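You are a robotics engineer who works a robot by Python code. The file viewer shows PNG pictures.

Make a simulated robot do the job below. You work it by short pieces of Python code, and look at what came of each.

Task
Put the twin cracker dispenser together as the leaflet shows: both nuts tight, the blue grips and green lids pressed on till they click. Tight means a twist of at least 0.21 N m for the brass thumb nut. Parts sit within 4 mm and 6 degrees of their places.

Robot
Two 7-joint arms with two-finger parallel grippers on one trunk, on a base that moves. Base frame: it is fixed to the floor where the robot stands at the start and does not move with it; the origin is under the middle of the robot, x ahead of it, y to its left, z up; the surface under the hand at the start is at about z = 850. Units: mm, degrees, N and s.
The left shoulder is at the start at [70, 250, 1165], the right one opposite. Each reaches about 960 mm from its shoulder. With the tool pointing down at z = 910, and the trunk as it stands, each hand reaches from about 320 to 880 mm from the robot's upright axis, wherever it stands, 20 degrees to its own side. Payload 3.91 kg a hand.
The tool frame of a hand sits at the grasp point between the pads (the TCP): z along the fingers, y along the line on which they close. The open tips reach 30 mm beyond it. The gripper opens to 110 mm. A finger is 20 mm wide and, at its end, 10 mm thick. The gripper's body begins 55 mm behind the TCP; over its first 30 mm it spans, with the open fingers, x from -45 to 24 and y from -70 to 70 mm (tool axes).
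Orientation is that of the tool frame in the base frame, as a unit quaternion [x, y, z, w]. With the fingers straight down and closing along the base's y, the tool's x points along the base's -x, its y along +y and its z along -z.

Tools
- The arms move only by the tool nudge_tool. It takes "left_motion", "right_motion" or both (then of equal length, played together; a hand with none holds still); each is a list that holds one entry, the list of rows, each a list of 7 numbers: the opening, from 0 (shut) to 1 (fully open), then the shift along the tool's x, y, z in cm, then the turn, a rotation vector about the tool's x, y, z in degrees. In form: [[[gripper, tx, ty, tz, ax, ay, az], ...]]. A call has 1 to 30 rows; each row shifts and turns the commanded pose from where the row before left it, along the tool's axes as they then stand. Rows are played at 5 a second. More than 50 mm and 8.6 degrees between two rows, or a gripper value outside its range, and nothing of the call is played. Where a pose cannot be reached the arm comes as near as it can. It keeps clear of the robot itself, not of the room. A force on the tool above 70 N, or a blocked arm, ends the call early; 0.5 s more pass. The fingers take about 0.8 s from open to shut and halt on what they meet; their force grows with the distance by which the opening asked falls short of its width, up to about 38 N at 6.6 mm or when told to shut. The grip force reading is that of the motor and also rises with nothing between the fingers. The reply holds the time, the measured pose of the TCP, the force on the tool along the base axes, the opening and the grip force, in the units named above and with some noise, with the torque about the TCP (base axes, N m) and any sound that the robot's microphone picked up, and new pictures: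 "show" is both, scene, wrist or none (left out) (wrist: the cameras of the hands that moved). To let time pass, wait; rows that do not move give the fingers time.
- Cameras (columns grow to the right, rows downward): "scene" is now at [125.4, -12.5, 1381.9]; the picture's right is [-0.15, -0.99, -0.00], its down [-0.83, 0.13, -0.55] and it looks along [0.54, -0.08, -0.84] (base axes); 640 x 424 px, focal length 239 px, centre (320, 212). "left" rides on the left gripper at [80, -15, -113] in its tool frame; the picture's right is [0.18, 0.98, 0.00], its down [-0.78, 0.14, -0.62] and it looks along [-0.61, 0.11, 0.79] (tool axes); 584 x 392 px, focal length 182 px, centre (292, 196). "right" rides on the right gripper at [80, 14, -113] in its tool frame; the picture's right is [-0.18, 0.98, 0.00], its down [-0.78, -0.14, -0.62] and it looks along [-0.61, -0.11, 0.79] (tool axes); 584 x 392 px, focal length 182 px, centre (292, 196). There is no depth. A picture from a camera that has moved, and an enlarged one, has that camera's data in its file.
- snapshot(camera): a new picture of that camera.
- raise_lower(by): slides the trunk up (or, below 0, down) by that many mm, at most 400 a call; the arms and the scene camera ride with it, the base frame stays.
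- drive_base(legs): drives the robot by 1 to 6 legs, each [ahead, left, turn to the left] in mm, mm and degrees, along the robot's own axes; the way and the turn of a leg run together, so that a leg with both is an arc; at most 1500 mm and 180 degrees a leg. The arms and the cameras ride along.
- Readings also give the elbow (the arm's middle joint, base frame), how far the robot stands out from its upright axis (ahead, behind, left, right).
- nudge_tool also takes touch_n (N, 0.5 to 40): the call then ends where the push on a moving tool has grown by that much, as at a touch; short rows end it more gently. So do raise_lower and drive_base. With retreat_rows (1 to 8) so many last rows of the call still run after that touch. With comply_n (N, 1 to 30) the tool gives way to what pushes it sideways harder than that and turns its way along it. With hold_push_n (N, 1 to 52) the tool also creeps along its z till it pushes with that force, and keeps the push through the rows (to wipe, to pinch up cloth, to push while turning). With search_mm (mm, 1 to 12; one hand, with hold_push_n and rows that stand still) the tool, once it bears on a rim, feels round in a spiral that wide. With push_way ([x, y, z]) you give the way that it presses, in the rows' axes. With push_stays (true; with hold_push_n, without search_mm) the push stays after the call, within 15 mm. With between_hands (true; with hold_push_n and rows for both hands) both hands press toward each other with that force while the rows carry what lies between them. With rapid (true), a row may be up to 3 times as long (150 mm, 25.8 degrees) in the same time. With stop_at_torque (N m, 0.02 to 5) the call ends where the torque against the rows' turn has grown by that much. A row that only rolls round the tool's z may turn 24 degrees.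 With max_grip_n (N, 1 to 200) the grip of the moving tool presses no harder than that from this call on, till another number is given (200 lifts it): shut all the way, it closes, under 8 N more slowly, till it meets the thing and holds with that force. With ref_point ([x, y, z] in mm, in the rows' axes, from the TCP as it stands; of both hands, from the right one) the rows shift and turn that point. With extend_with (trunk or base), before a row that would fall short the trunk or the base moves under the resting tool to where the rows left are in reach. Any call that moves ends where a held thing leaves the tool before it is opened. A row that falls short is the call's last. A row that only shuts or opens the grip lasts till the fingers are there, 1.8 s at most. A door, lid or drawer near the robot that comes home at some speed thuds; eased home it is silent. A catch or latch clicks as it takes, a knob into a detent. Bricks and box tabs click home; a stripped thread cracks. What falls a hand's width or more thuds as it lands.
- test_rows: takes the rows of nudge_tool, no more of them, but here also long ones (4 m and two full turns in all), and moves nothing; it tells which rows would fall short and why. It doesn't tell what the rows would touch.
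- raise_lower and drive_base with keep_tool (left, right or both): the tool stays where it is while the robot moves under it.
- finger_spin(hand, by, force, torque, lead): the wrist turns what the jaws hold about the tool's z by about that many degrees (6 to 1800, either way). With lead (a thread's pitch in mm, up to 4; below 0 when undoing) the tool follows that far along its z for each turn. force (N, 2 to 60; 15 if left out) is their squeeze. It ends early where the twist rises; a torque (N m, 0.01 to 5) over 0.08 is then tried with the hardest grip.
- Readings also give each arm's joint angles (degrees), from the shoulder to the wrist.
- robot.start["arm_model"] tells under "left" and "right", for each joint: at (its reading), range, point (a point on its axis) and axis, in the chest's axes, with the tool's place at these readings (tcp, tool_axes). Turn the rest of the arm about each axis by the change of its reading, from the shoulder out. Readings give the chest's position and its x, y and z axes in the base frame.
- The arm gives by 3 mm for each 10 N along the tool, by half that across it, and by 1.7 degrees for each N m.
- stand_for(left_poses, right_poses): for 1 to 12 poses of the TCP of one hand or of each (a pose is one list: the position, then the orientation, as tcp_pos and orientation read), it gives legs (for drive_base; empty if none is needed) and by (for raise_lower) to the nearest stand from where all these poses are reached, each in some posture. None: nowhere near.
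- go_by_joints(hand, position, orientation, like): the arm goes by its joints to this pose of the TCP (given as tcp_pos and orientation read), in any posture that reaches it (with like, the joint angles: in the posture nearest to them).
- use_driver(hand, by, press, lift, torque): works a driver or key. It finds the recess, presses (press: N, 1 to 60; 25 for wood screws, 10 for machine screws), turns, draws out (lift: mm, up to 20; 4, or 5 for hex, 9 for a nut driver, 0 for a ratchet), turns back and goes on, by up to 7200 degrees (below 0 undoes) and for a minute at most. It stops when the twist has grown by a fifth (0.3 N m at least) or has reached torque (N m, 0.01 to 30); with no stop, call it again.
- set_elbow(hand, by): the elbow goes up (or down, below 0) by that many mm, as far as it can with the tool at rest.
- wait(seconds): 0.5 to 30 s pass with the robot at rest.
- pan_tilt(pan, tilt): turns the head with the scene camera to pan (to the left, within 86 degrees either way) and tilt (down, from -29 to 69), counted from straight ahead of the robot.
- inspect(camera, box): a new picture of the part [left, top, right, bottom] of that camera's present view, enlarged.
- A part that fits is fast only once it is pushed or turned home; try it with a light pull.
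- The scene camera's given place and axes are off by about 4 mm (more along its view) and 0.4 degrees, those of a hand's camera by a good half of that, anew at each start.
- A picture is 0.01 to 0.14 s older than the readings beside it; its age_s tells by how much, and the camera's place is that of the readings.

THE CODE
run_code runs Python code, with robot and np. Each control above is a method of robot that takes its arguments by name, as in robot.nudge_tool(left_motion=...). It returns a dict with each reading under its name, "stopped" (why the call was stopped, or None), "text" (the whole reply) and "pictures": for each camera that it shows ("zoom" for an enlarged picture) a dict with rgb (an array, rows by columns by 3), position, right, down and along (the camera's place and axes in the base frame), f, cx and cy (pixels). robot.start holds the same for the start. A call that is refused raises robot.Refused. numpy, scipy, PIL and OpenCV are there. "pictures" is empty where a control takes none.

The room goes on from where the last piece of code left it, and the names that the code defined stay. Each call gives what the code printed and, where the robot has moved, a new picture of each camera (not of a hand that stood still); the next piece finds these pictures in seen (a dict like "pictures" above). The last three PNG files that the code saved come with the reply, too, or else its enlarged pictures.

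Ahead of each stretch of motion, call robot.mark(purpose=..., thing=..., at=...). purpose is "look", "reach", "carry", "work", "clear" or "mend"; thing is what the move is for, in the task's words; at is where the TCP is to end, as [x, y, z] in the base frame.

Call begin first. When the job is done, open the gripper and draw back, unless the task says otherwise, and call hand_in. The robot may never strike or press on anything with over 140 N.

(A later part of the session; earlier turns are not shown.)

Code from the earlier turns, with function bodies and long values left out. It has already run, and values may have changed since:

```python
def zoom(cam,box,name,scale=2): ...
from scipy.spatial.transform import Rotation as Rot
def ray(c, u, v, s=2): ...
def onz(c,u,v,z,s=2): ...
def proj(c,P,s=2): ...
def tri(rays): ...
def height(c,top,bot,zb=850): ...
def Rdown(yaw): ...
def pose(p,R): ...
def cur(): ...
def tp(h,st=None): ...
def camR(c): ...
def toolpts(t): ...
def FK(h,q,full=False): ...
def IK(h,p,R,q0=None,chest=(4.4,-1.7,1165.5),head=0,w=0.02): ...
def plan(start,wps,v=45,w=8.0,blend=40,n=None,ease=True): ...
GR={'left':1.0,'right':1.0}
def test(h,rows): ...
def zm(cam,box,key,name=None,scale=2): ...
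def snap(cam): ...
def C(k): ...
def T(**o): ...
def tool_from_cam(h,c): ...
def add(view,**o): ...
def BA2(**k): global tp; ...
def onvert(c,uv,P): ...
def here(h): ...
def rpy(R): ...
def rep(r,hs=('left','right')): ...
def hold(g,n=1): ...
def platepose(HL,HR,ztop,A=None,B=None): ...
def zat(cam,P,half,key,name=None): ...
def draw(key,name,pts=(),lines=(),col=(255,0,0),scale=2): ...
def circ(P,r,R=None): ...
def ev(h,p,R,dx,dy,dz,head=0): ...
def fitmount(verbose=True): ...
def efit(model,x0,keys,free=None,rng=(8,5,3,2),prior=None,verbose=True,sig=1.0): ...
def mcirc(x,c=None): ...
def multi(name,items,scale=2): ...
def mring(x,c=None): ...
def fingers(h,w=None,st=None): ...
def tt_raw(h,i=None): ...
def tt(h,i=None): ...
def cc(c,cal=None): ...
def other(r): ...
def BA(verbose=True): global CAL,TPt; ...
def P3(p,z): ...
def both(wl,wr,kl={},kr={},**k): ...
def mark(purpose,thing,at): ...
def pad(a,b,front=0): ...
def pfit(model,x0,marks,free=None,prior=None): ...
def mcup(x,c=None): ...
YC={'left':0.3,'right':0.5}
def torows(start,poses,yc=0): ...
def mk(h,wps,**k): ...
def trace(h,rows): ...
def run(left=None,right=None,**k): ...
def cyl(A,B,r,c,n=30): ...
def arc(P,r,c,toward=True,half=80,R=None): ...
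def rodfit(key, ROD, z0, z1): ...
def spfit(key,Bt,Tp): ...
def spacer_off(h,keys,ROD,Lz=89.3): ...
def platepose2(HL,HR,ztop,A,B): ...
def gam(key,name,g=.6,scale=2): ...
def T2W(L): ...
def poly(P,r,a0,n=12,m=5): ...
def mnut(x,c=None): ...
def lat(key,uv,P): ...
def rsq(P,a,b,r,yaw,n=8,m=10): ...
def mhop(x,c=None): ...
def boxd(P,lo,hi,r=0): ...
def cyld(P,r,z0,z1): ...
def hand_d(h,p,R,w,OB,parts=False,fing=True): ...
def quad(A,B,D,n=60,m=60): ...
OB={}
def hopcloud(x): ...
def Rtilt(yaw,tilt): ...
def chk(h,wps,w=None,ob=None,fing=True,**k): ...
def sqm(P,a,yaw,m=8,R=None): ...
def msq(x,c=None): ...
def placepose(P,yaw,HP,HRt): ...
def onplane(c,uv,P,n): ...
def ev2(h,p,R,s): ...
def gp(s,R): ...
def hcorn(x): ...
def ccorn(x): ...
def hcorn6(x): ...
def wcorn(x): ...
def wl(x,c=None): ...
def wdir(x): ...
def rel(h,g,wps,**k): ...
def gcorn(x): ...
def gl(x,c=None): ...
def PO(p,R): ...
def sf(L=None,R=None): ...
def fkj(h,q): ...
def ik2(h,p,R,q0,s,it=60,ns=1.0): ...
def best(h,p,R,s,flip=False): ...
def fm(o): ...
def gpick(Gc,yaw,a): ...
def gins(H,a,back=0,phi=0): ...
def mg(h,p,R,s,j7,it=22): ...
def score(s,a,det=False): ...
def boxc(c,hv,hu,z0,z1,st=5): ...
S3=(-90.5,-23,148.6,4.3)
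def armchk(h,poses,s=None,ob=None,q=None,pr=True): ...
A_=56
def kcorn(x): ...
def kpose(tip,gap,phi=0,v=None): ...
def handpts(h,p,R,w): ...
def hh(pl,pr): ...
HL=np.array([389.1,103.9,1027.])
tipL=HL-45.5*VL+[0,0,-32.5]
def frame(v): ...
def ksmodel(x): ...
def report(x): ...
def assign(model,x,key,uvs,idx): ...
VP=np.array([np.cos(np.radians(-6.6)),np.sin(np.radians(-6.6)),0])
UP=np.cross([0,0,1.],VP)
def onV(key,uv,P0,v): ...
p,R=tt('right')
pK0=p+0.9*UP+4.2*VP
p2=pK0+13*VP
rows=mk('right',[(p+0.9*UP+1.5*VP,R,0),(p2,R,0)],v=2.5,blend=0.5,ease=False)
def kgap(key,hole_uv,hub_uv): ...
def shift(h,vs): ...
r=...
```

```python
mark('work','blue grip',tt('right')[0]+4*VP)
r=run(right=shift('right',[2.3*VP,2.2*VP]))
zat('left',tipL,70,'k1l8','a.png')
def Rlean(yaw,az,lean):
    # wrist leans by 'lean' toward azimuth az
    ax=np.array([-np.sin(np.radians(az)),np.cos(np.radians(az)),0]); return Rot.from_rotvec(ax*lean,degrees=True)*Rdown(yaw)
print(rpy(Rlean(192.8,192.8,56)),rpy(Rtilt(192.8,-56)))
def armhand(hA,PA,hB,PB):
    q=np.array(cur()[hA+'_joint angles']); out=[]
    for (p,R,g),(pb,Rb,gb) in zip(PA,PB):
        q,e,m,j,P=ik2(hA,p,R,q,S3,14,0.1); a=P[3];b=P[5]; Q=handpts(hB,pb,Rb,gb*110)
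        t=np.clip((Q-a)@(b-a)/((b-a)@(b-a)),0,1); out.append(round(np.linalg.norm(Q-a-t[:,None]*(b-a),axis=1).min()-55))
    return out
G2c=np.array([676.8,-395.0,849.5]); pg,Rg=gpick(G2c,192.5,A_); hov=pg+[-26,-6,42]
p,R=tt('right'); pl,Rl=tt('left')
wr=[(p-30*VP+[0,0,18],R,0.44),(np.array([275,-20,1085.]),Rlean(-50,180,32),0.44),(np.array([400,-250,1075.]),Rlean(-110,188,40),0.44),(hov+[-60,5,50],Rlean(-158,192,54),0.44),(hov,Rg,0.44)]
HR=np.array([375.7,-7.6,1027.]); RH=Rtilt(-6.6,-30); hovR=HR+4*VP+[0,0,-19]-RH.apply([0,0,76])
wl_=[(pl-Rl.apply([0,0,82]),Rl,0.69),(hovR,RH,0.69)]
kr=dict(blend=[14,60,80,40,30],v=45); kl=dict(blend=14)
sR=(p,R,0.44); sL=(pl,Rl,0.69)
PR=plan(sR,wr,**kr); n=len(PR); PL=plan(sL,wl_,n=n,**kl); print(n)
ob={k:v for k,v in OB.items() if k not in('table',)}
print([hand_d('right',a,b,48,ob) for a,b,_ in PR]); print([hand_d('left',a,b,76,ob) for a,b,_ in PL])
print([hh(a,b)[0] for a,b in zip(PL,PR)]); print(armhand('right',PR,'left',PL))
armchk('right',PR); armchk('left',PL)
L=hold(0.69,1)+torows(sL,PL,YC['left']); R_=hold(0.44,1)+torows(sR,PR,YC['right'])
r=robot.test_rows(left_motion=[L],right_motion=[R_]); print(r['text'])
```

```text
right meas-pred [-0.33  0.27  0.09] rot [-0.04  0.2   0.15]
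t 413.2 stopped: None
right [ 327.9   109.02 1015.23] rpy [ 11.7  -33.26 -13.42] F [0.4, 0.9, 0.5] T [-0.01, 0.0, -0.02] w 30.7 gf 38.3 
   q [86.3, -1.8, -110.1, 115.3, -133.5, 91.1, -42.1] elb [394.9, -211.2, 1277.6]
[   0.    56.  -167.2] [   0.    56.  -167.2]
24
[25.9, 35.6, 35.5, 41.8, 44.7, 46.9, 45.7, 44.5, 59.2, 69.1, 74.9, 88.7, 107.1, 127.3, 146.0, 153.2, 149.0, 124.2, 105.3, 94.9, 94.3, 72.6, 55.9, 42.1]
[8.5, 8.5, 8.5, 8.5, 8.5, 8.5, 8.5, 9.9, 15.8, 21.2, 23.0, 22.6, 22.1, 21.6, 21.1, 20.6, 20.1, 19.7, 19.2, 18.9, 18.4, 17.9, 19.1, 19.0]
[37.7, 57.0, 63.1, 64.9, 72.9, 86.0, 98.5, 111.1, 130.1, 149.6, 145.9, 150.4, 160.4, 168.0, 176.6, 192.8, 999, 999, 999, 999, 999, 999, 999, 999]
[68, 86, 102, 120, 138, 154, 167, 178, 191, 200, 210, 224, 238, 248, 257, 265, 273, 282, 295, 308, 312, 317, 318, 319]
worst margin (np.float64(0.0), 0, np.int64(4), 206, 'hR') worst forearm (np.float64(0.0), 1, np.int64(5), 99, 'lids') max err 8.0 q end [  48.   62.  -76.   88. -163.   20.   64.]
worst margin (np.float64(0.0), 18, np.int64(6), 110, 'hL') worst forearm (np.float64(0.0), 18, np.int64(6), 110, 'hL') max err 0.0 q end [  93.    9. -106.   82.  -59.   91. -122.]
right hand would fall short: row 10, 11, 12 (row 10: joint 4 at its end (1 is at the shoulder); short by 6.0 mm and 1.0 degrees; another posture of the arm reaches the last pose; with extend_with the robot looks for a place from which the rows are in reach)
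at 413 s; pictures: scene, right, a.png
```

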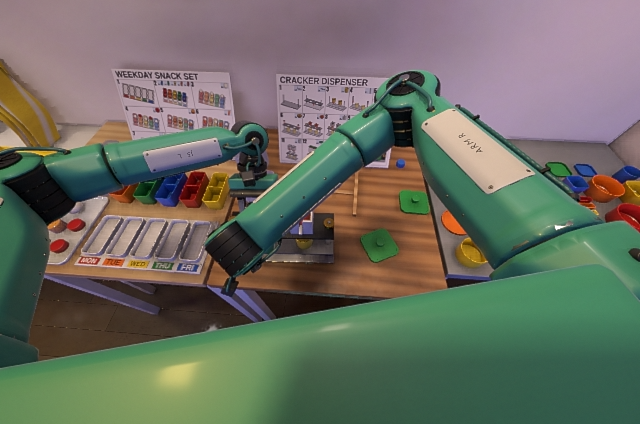

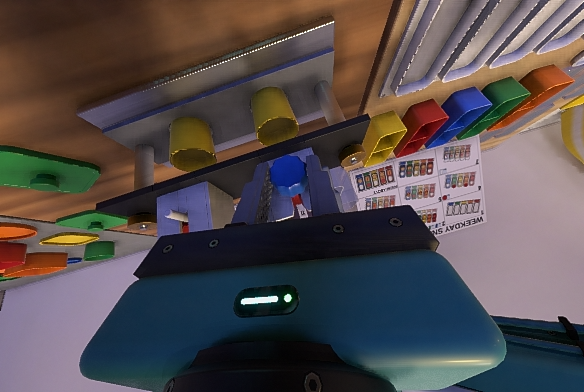

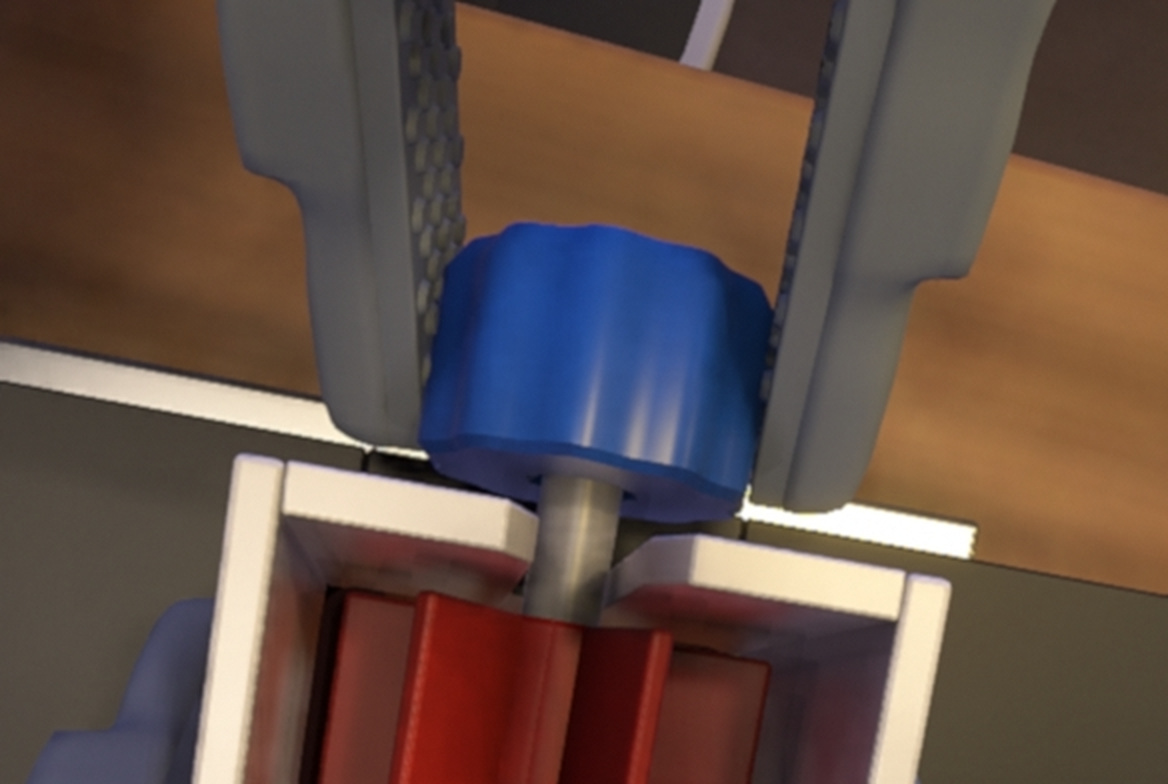

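```python
zat('scene',[580,-520,860],80,'s85','a.png')
pg,Rg=gpick(G2c,228.5,A_); hov=pg+[-19,-21,42]
wr=[(p-30*VP+[0,0,22],R,0.44),(np.array([305,10,1090.]),Rlean(-40,175,22),0.44),(np.array([440,-200,1085.]),Rlean(-85,200,25),0.44),(hov+[-50,0,65],Rlean(-124,225,50),0.44),(hov,Rg,0.44)]
PR=plan(sR,wr,**kr); n=len(PR); PL=plan(sL,wl_,n=n,**kl); print(n)
print([hand_d('right',a,b,48,ob) for a,b,_ in PR]); print([hand_d('left',a,b,76,ob) for a,b,_ in PL])
print([hh(a,b)[0] for a,b in zip(PL,PR)]); print(armhand('right',PR,'left',PL))
armchk('right',PR); armchk('left',PL)
L=hold(0.69,1)+torows(sL,PL,YC['left']); R_=hold(0.44,1)+torows(sR,PR,YC['right'])
r=robot.test_rows(left_motion=[L],right_motion=[R_]); print(r['text'])
Hp=handpts('right',pg,Rg,48); draw('s85','b.png',pts=[[q[0],q[1],850] for q in Hp if q[2]<935])
```

```text
21
[25.2, 32.3, 29.7, 34.8, 36.2, 35.9, 35.3, 44.9, 65.0, 81.1, 106.8, 128.9, 155.3, 999, 134.4, 113.1, 101.7, 101.9, 92.6, 73.0, 62.3]
[8.5, 8.5, 8.5, 8.5, 8.5, 8.5, 9.9, 16.9, 22.1, 22.9, 22.3, 21.7, 21.2, 20.6, 20.0, 19.5, 19.1, 18.5, 18.0, 18.9, 19.0]
[37.7, 55.9, 57.0, 54.3, 50.9, 60.1, 72.7, 99.3, 102.1, 109.0, 114.0, 135.9, 168.3, 999, 999, 999, 999, 999, 999, 999, 999]
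[69, 84, 92, 99, 102, 106, 116, 135, 156, 177, 198, 220, 249, 281, 315, 348, 382, 405, 421, 427, 427]
worst margin (np.float64(0.0), 12, np.int64(4), 195, 'hR') worst forearm (np.float64(0.0), 20, np.int64(2), 152, 'hR') max err 0.0 q end [ 50.  58. -72.  64. -38.  36. -83.]
worst margin (np.float64(0.0), 17, np.int64(6), 157, 'hL') worst forearm (np.float64(0.0), 18, np.int64(6), 110, 'hL') max err 0.0 q end [  92.    9. -105.   82.  -59.   91. -122.]
every row is in reach
at 413 s; pictures: scene, a.png, b.png
```

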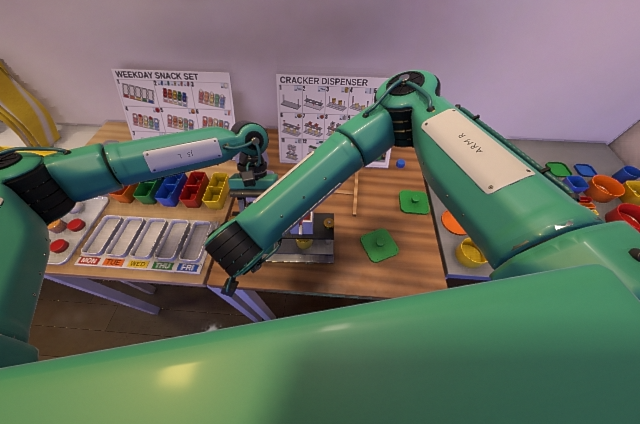

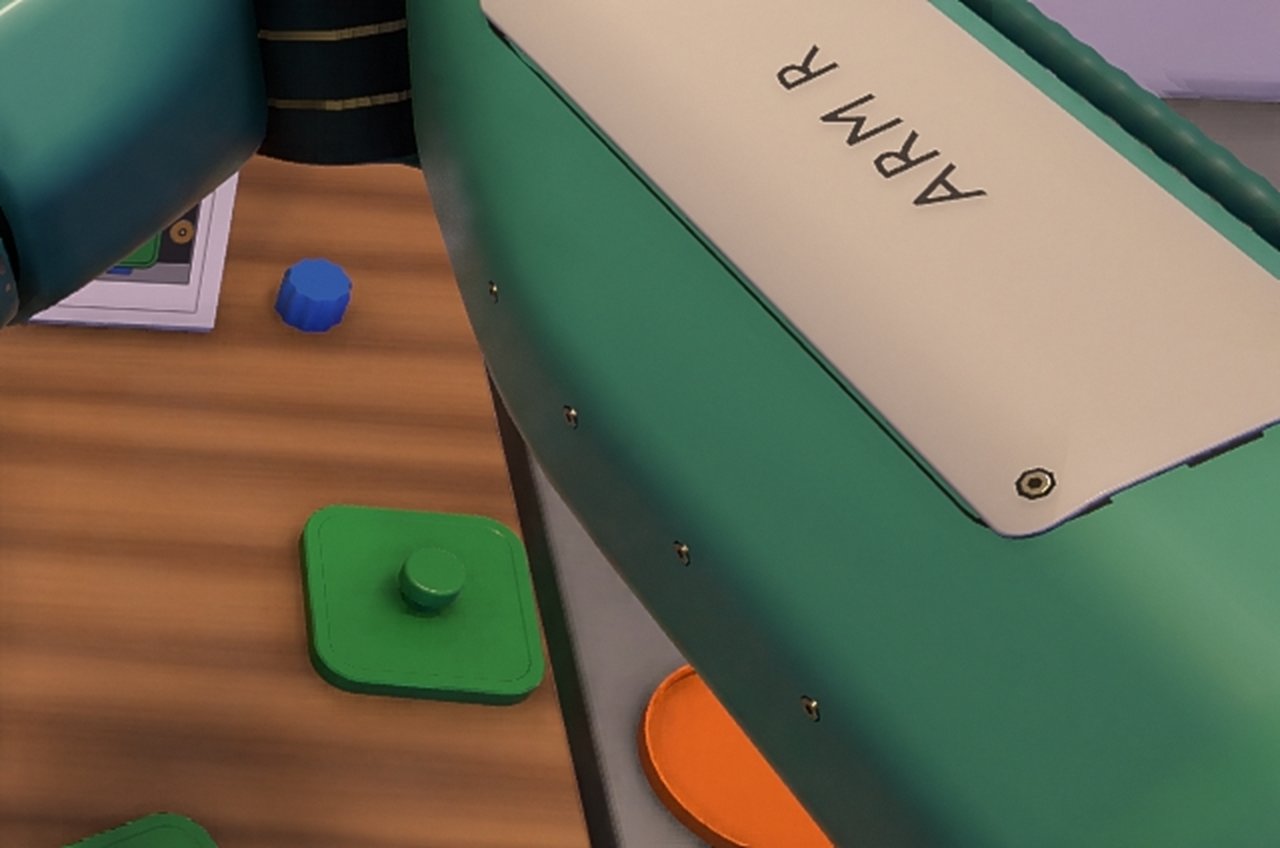

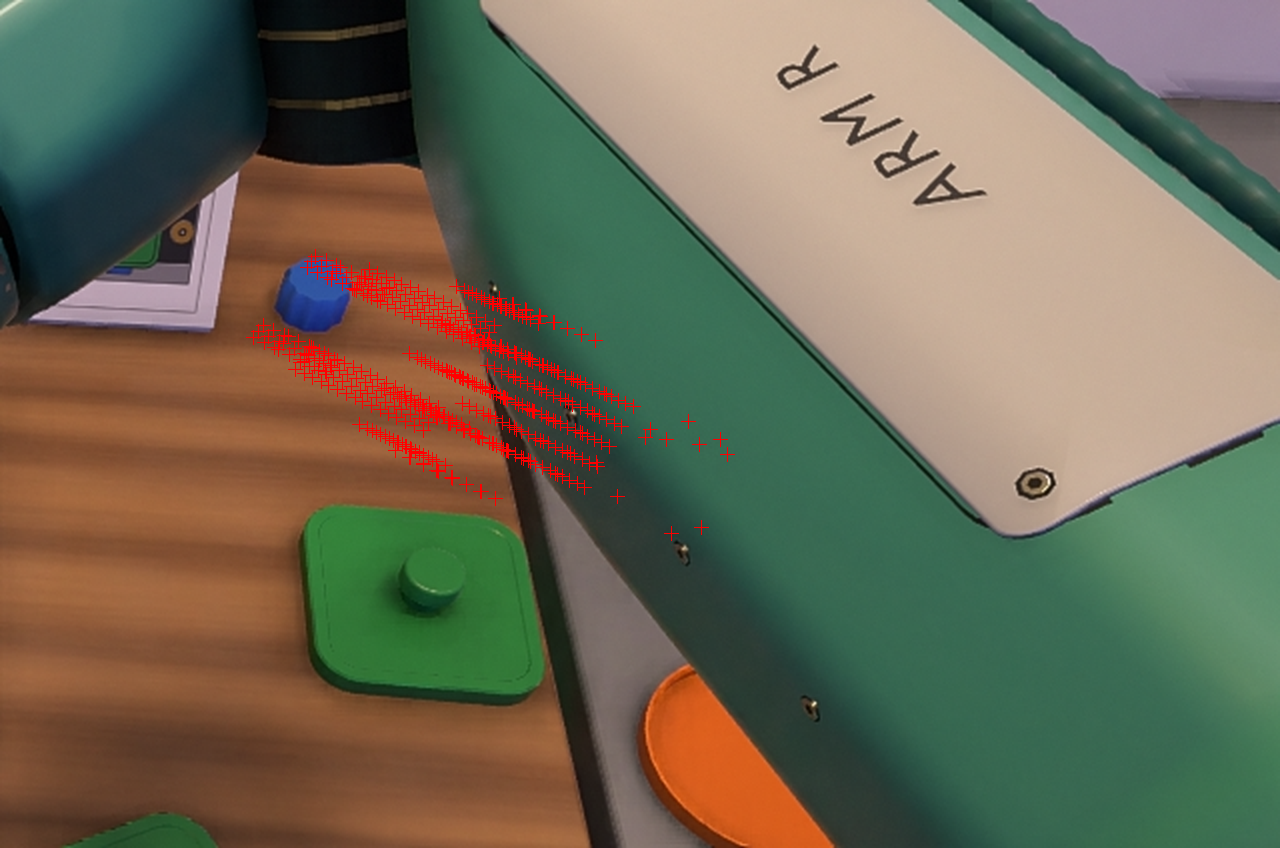

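```python
c=C('s75'); print('yellow',onz(c,1105,720,860),onz(c,1280,650,860),'cup',onz(c,1150,520,850),onz(c,1230,590,850))
mark('reach','blue grip',hov)
run(left=L,right=R_)
zat('right',G2c+[0,0,10],40,'g2c','a.png')
zat('scene',[600,-500,880],70,'s86','b.png')
zat('scene',(HR+HL)/2+[0,0,-25],54,'s86b','c.png')
```

```text
yellow [ 560.37 -497.17  860.  ] [ 566.26 -563.64  860.  ] cup [ 632.64 -558.3   850.  ] [ 598.18 -568.15  850.  ]
left meas-pred [-0.09  0.59  0.49] rot [ 0.21 -0.12  0.11]
right meas-pred [-4.03 -3.5   2.77] rot [ 0.09 -0.02  0.07]
t 419.1 stopped: None
left [ 417.34  -11.91 1074.25] rpy [ 0.26 29.9  -6.36] F [-0.5, 0.1, -0.6] T [0.0, 0.03, -0.01] w 76.4 gf 0.1 
   q [85.0, 11.3, -94.0, 83.7, -68.1, 98.6, -117.0] elb [351.9, 313.8, 1276.6]
right [ 640.65 -434.33  922.96] rpy [  -0.09   56.08 -131.5 ] F [-0.3, 0.6, 0.3] T [0.0, -0.02, -0.01] w 47.9 gf 0.0 
   q [47.4, 59.5, -67.2, 67.5, -42.4, 35.5, -79.8] elb [191.0, -594.6, 1172.4]
at 419 s; pictures: scene, right, left, a.png, b.png, c.png
```

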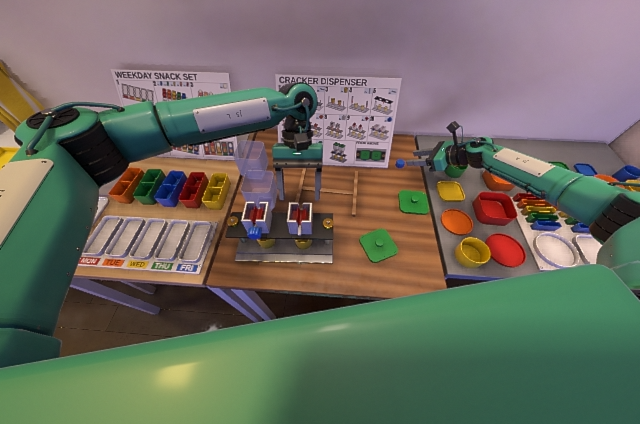

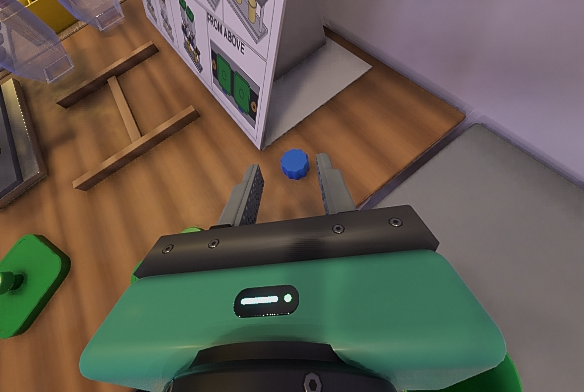

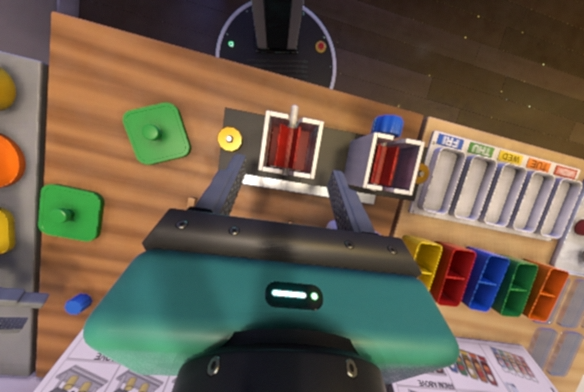

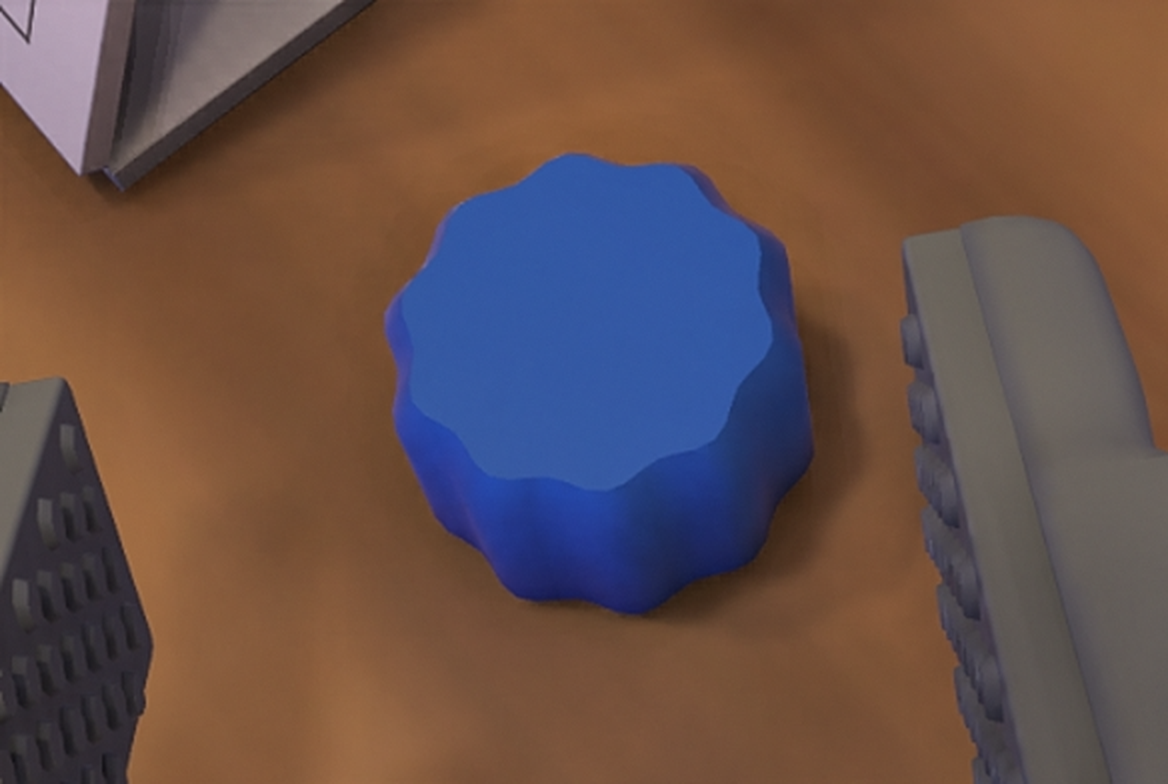

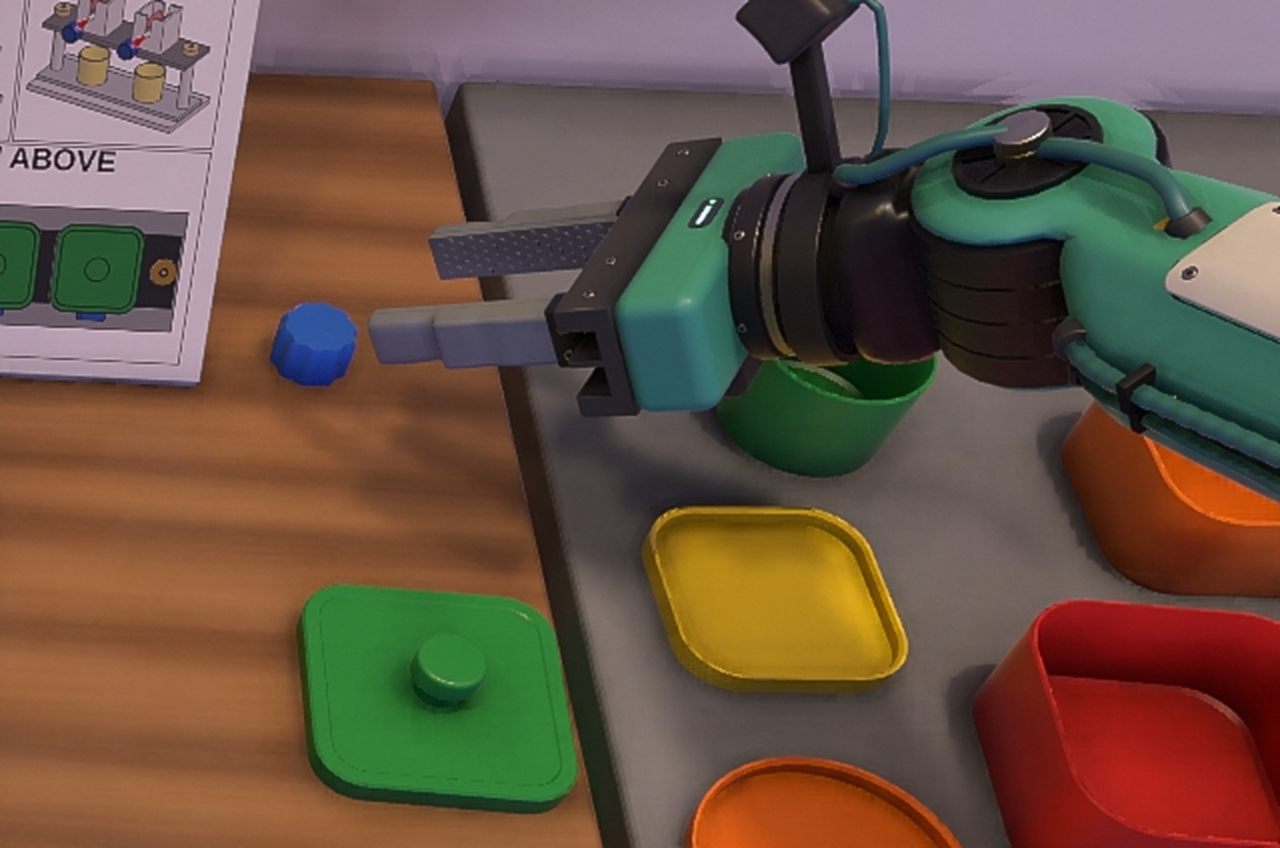

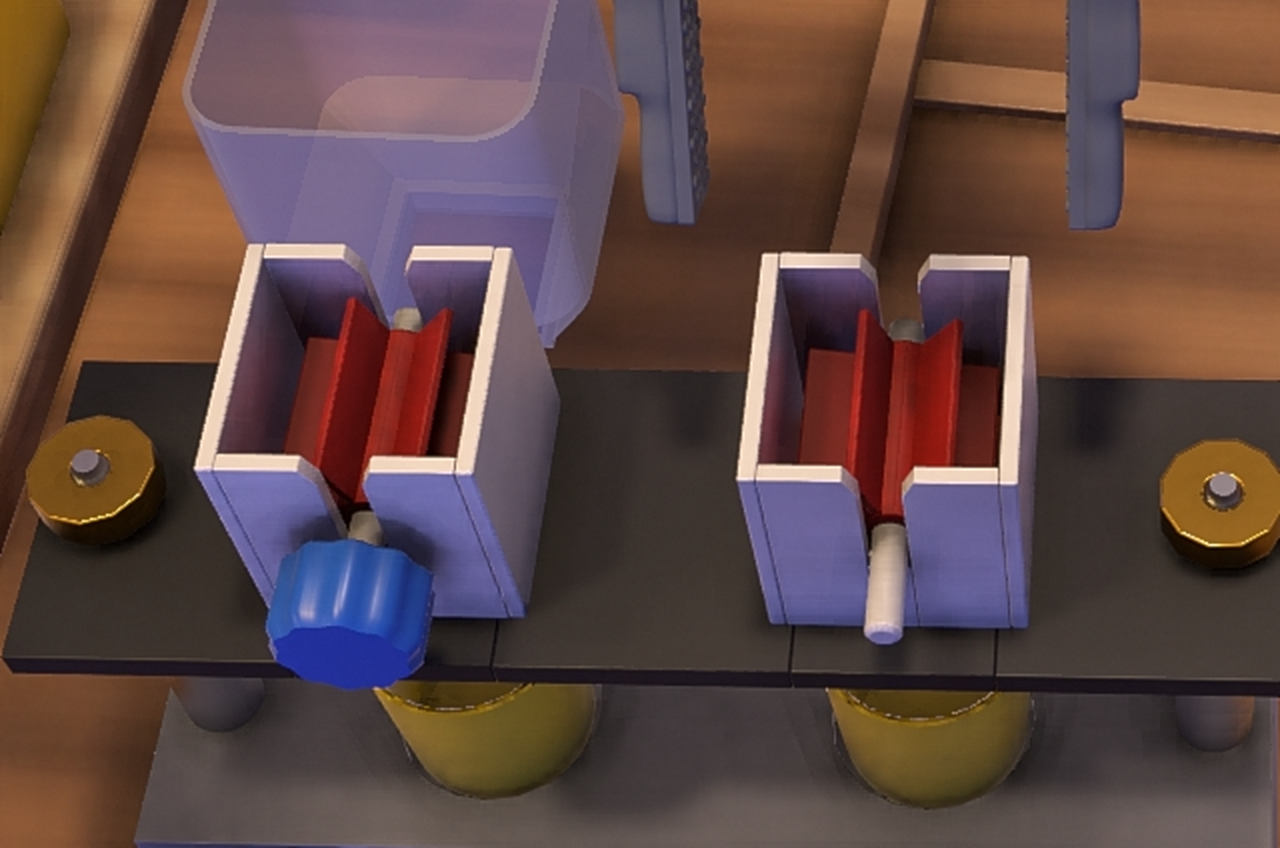

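```python
def cupm(x): return [circ([x[0],x[1],x[2]],x[3]),circ([x[0],x[1],850],x[4])]
zat('right',[628,-575,890],80,'cupr','a.png')
mc=[('s86',0,uv) for uv in [(800,384),(870,400),(915,393),(935,368),(780,366)]]+[('s86',1,uv) for uv in [(760,460),(820,474),(860,465)]]+[('s75',0,uv) for uv in [(1180,420),(1200,378),(1250,357),(1200,470),(1260,508)]]+[('s75',1,uv) for uv in [(1148,520),(1180,570),(1250,594)]]
xc=pfit(cupm,[628,-575,900,35,30],mc)
OB['cup']=np.vstack([circ([xc[0],xc[1],z],xc[3]) for z in (xc[2],xc[2]-15)])
t2=[(575,153),(684,168),(756,235),(772,335),(716,440),(600,491),(488,474),(411,398),(403,297),(457,207)]
Q=np.array([onz(C('g2c'),*uv,869) for uv in t2]); c0=Q.mean(0); an=np.degrees(np.arctan2(*(Q-c0)[:,1::-1].T))
m=[('g2c',(-k)%10,uv) for k,uv in enumerate(t2)]
G2z=pfit(gcorn,[*c0,an[0],14.78,16.38,20],m,free=[0,1,2,3])
G2c=np.array([G2z[0],G2z[1],G2z[2]-20+0.6]); pg,Rg=gpick(G2c,G2z[3]+180,A_); print(pg,rpy(Rg),hand_d('right',pg,Rg,46,OB,True))
```

```text
[ 622.2  -586.6   894.61   33.3    31.09] res [ 1.9 -3.  -0.   0.7 -0.2 -0.  -1.5  1.  -0.6 -1.   0.5  1.1  0.5 -0.6  1.8 -1.1]
[ 678.92 -394.85  868.29   48.37   14.78   16.38   20.  ] res [-8.   0.6 -4.4 -1.8  2.8  2.2  1.   6.5 -1.9 -0.9  4.3 -0.9  0.1 -0.   0.8  0.7 -0.2 -1.9  5.2 -4.6]
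[ 665.77 -409.64  877.58] [   0.     56.   -131.63] {'leaf1': (21.8, 'fing'), 'wall': (155.8, 'fing'), 'table': (4.8, 'fing'), 'lids': (73.9, 'body'), 'cup': (34.1, 'back')}
at 419 s; pictures: a.png
```

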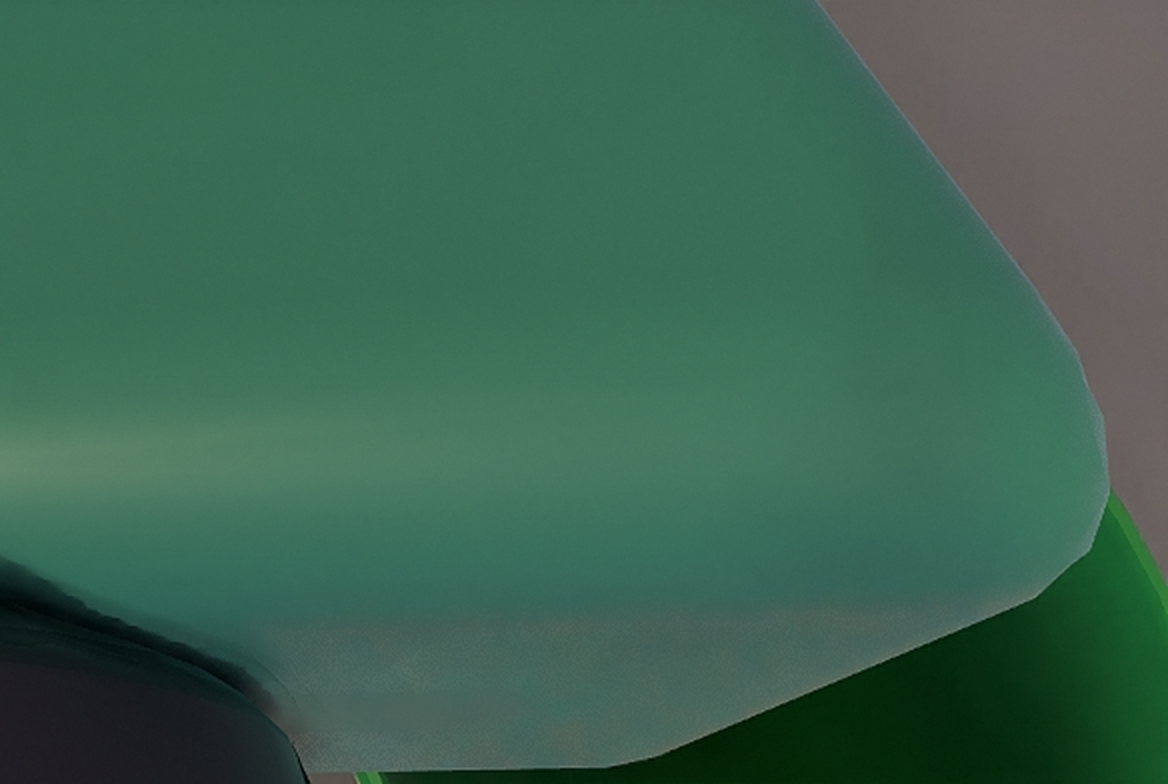

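```python
G2c=np.array([G2z[0]-0.5,G2z[1]-0.6,850.0]); pg,Rg=gpick(G2c,G2z[3]+180,A_)
wr=[(pg+[-3,-3,12],Rg,0.42),(pg,Rg,0.40)]
mark('reach','blue grip',pg)
rows=mk('right',wr,v=16,blend=8)+hold(0.0,2)
run(right=rows,max_grip_n=200)
zat('right',G2c+[0,0,10],50,'g2d','a.png')
```

```text
right meas-pred [ 0.85 -0.36 -0.46] rot [ 0.17  0.08 -0.11]
t 421.2 stopped: None
right [ 665.85 -410.49  878.37] rpy [  -0.3    56.07 -132.  ] F [0.0, 0.9, 0.8] T [0.01, 0.02, 0.0] w 30.8 gf 37.9 
   q [46.8, 51.4, -66.3, 58.1, -42.6, 36.0, -83.5] elb [217.4, -559.3, 1139.6]
at 421 s; pictures: scene, right, a.png
```

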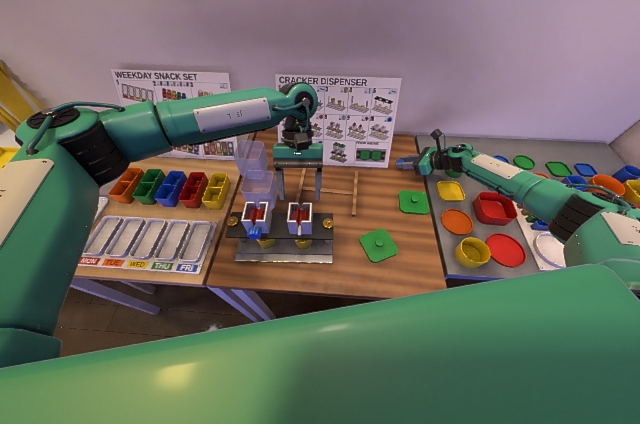

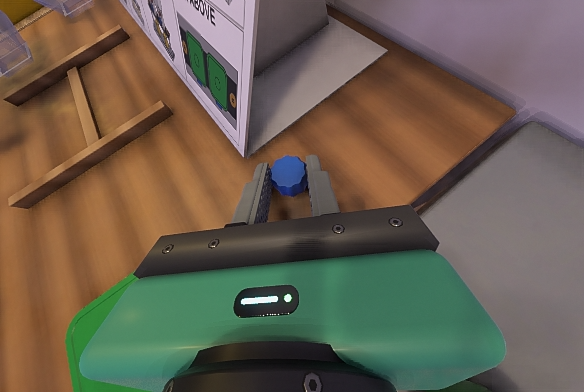

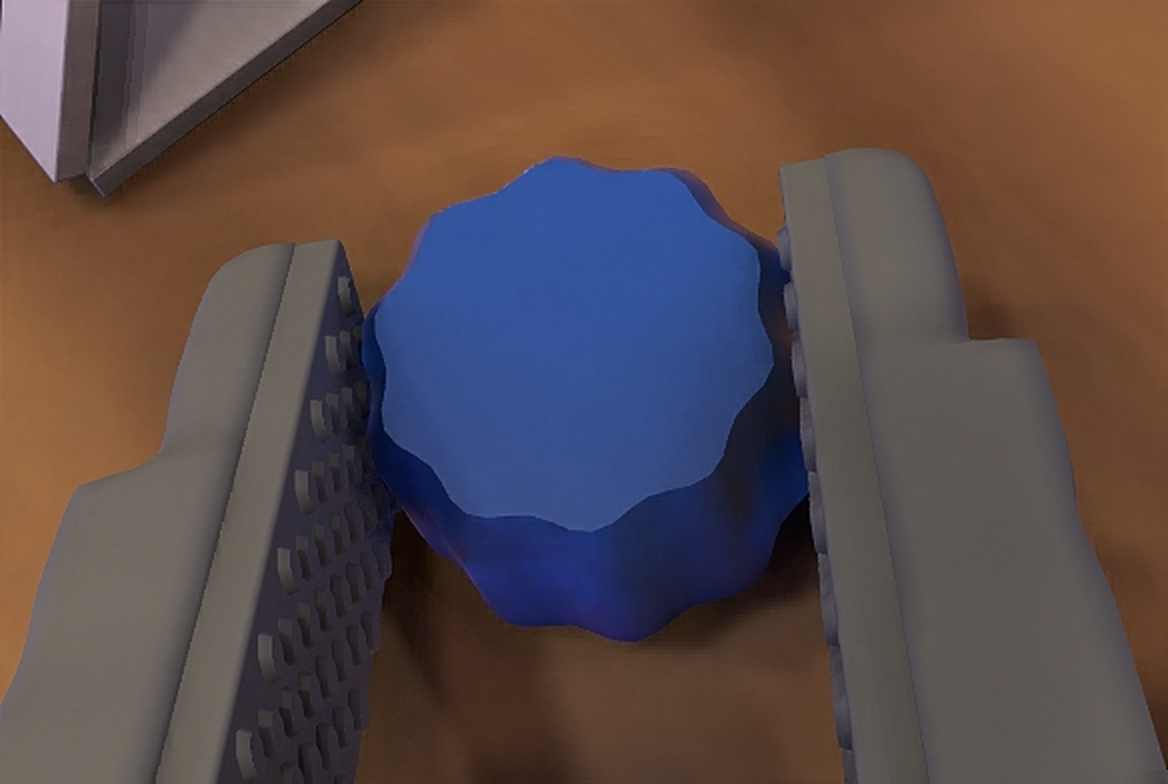

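```python
t2b=[(558,157),(673,172),(757,247),(773,361),(712,475),(588,531),(467,514),(383,426),(377,318),(443,209)]
KR0=Rot.from_euler('z',48.4,degrees=True)
m=[('g2d',(-k)%10,uv) for k,uv in enumerate(t2b)]
x=pfit(kcorn,[678.9,-394.8,869,0,0,0,14.78],m,free=[0,1,2,5])
p,R=tt('right'); KP=R.inv().apply(x[:3]-p); KR=R.inv()*Rot.from_rotvec(x[3:6],degrees=True)*KR0; KA=KR.apply([0,0,1.]); print(KP,KA)
zat('left',HR-15*VP+[0,0,-20],90,'k2l0')
xh=pfit(hcorn,[*HR,-6.6,28.8,62,25.2],[('s86b',i,uv) for i,uv in zip((1,2,3,0,5,4),[(737,479),(762,253),(1028,256),(1018,484),(769,624),(1028,628)])],free=[0,1,3,5])
HR=np.array([xh[0],xh[1],1027.]); tipR=HR-48.5*VP+[0,0,-31]
for phi in (-10,-5,0,5):
    pi_,Ri=kpose(tipR,25,phi,VP); ps,_=kpose(tipR,-13,phi,VP); print(phi,fm(best('right',pi_,Ri,S3)),fm(best('right',ps,Ri,S3)))
pi_,Ri=kpose(tipR+[0,0,-4],24,-3,VP)
wr=[(p+[-22,-12,75],R,0),(np.array([470,-300,1060.]),Rlean(-90,215,25),0),(np.array([315,-120,1075.]),Rlean(-35,165,18),0),(pi_+[-14,-22,32],Ri,0),(pi_,Ri,0)]
kr=dict(blend=[40,80,70,20,30],v=42); PR=plan(here('right'),wr,**kr); PL=[here('left')]*len(PR)
ob={k:v for k,v in OB.items() if k not in('table',)}
print([hand_d('right',a,b,31,ob) for a,b,_ in PR]); print([hh(a,b)[0] for a,b in zip(PL,PR)]); print(armhand('right',PR,'left',PL)); armchk('right',PR)
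rows=mk('right',wr,**kr); test('right',rows); print(trace('right',rows).round(0)[-9:])
```

```text
[ 678.96 -395.79  868.89    0.      0.      0.05   14.78] res [-5.1  1.   0.5 -0.3  2.   2.5  1.9  4.  -0.9 -1.3  3.6 -0.8 -1.1 -2.7  1.5  0.9 -0.6 -5.4 -2.2  2.2]
[ 3.13  0.02 21.63] [ 0.83 -0.   -0.56]
[ 375.98   -7.51 1027.     -6.44   28.8    62.33   25.2 ] res [ 0.2  0.7  0.8  0.  -0.5  0.3 -1.6 -0.5  1.9 -0.1 -0.7 -0.3]
-10  18j4  21j4
-5  16j4  19j4
0  14j4  17j4
5  12j4  14j4
[34.0, 57.8, 70.2, 82.0, 105.4, 109.9, 121.1, 137.6, 999, 999, 169.7, 145.5, 123.1, 99.2, 78.3, 66.0, 60.4, 48.4, 34.3, 40.8, 53.6, 51.7, 45.0]
[999, 999, 999, 999, 999, 999, 999, 178.7, 148.7, 120.8, 98.4, 88.5, 86.1, 79.1, 70.8, 67.2, 61.7, 59.9, 72.0, 91.0, 104.2, 109.7, 112.4]
[414, 414, 399, 374, 344, 315, 288, 259, 228, 203, 182, 161, 139, 114, 94, 80, 75, 87, 92, 87, 79, 63, 56]
worst margin (np.float64(0.0), 6, np.int64(4), 195, 'hR') worst forearm (np.float64(0.0), 58, np.int64(4), 67, 'cup') max err 0.0 q end [  86.    3. -114.  128. -128.  102.  -40.]
right 23 rows: every row is in reach
[[ 355. -166. 1071.]
 [ 338. -145. 1072.]
 [ 323. -125. 1070.]
 [ 303.  -95. 1066.]
 [ 288.  -68. 1059.]
 [ 275.  -43. 1052.]
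 [ 265.  -23. 1044.]
 [ 270.   -3. 1023.]
 [ 275.    5. 1012.]]
at 421 s; pictures: scene, 770_zoom.png
```

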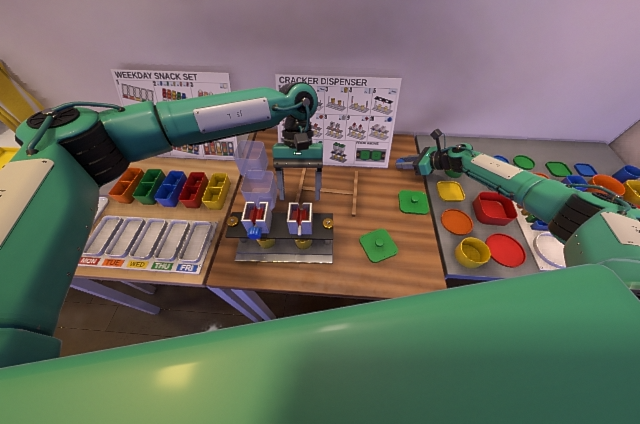

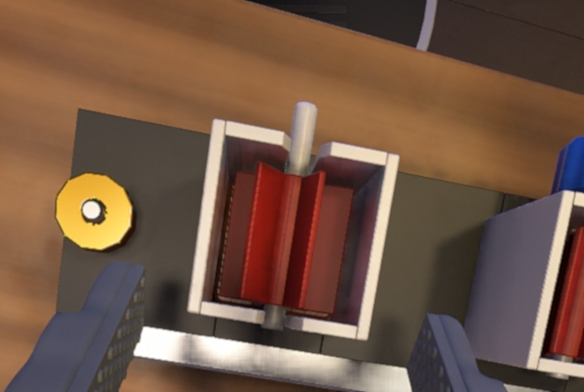

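```python
xh=pfit(hcorn,[*HR,-6.5,28.8,62,25.2],[('k2l0',0,(427,237)),('k2l0',1,(800,310)),('k2l0',2,(731,680)),('k2l0',3,(376,623))],free=[0,1,2,3])
RH=Rtilt(xh[3],-30); pH=xh[:3]+4*VP+[0,0,-19.5]
L=mk('left',[(pH,RH,0.63)],v=12); L,R_=pad(L,rows)
r=robot.test_rows(left_motion=[L],right_motion=[R_]); print(r['text'])
mark('carry','blue grip',pi_)
run(left=L,right=R_)
zat('left',tipR-8*VP,80,'k2l','a.png')
zat('right',tipR,55,'k2r','b.png')
zat('right',tipR,30,'k2r2','c.png')
```

```text
[ 375.84   -6.65 1027.49   -6.57   28.8    62.     25.2 ] res [ 0.2  0.1 -1.3  1.   2.6 -0.1 -1.4 -1. ]
every row is in reach
left meas-pred [-0.95 -0.31  0.55] rot [-0.11  0.18  0.12]
right meas-pred [ 1.53  6.56 -5.79] rot [-0.18 -0.25  0.14]
t 426.9 stopped: None
left [ 379.16   -7.32 1008.36] rpy [-0.15 30.17 -6.53] F [0.3, -0.4, 0.0] T [0.0, -0.03, 0.02] w 70.3 gf 0.0 
   q [80.6, 12.9, -98.1, 88.9, -71.7, 92.2, -115.1] elb [345.2, 325.8, 1246.8]
right [ 276.32   11.81 1005.88] rpy [ -3.81 -34.14  -4.51] F [0.1, 0.2, -0.1] T [0.02, 0.03, 0.01] w 30.8 gf 38.5 
   q [89.6, -0.1, -116.5, 127.7, -125.9, 98.9, -37.3] elb [397.6, -225.1, 1297.7]
at 427 s; pictures: scene, right, left, a.png, b.png, c.png
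```

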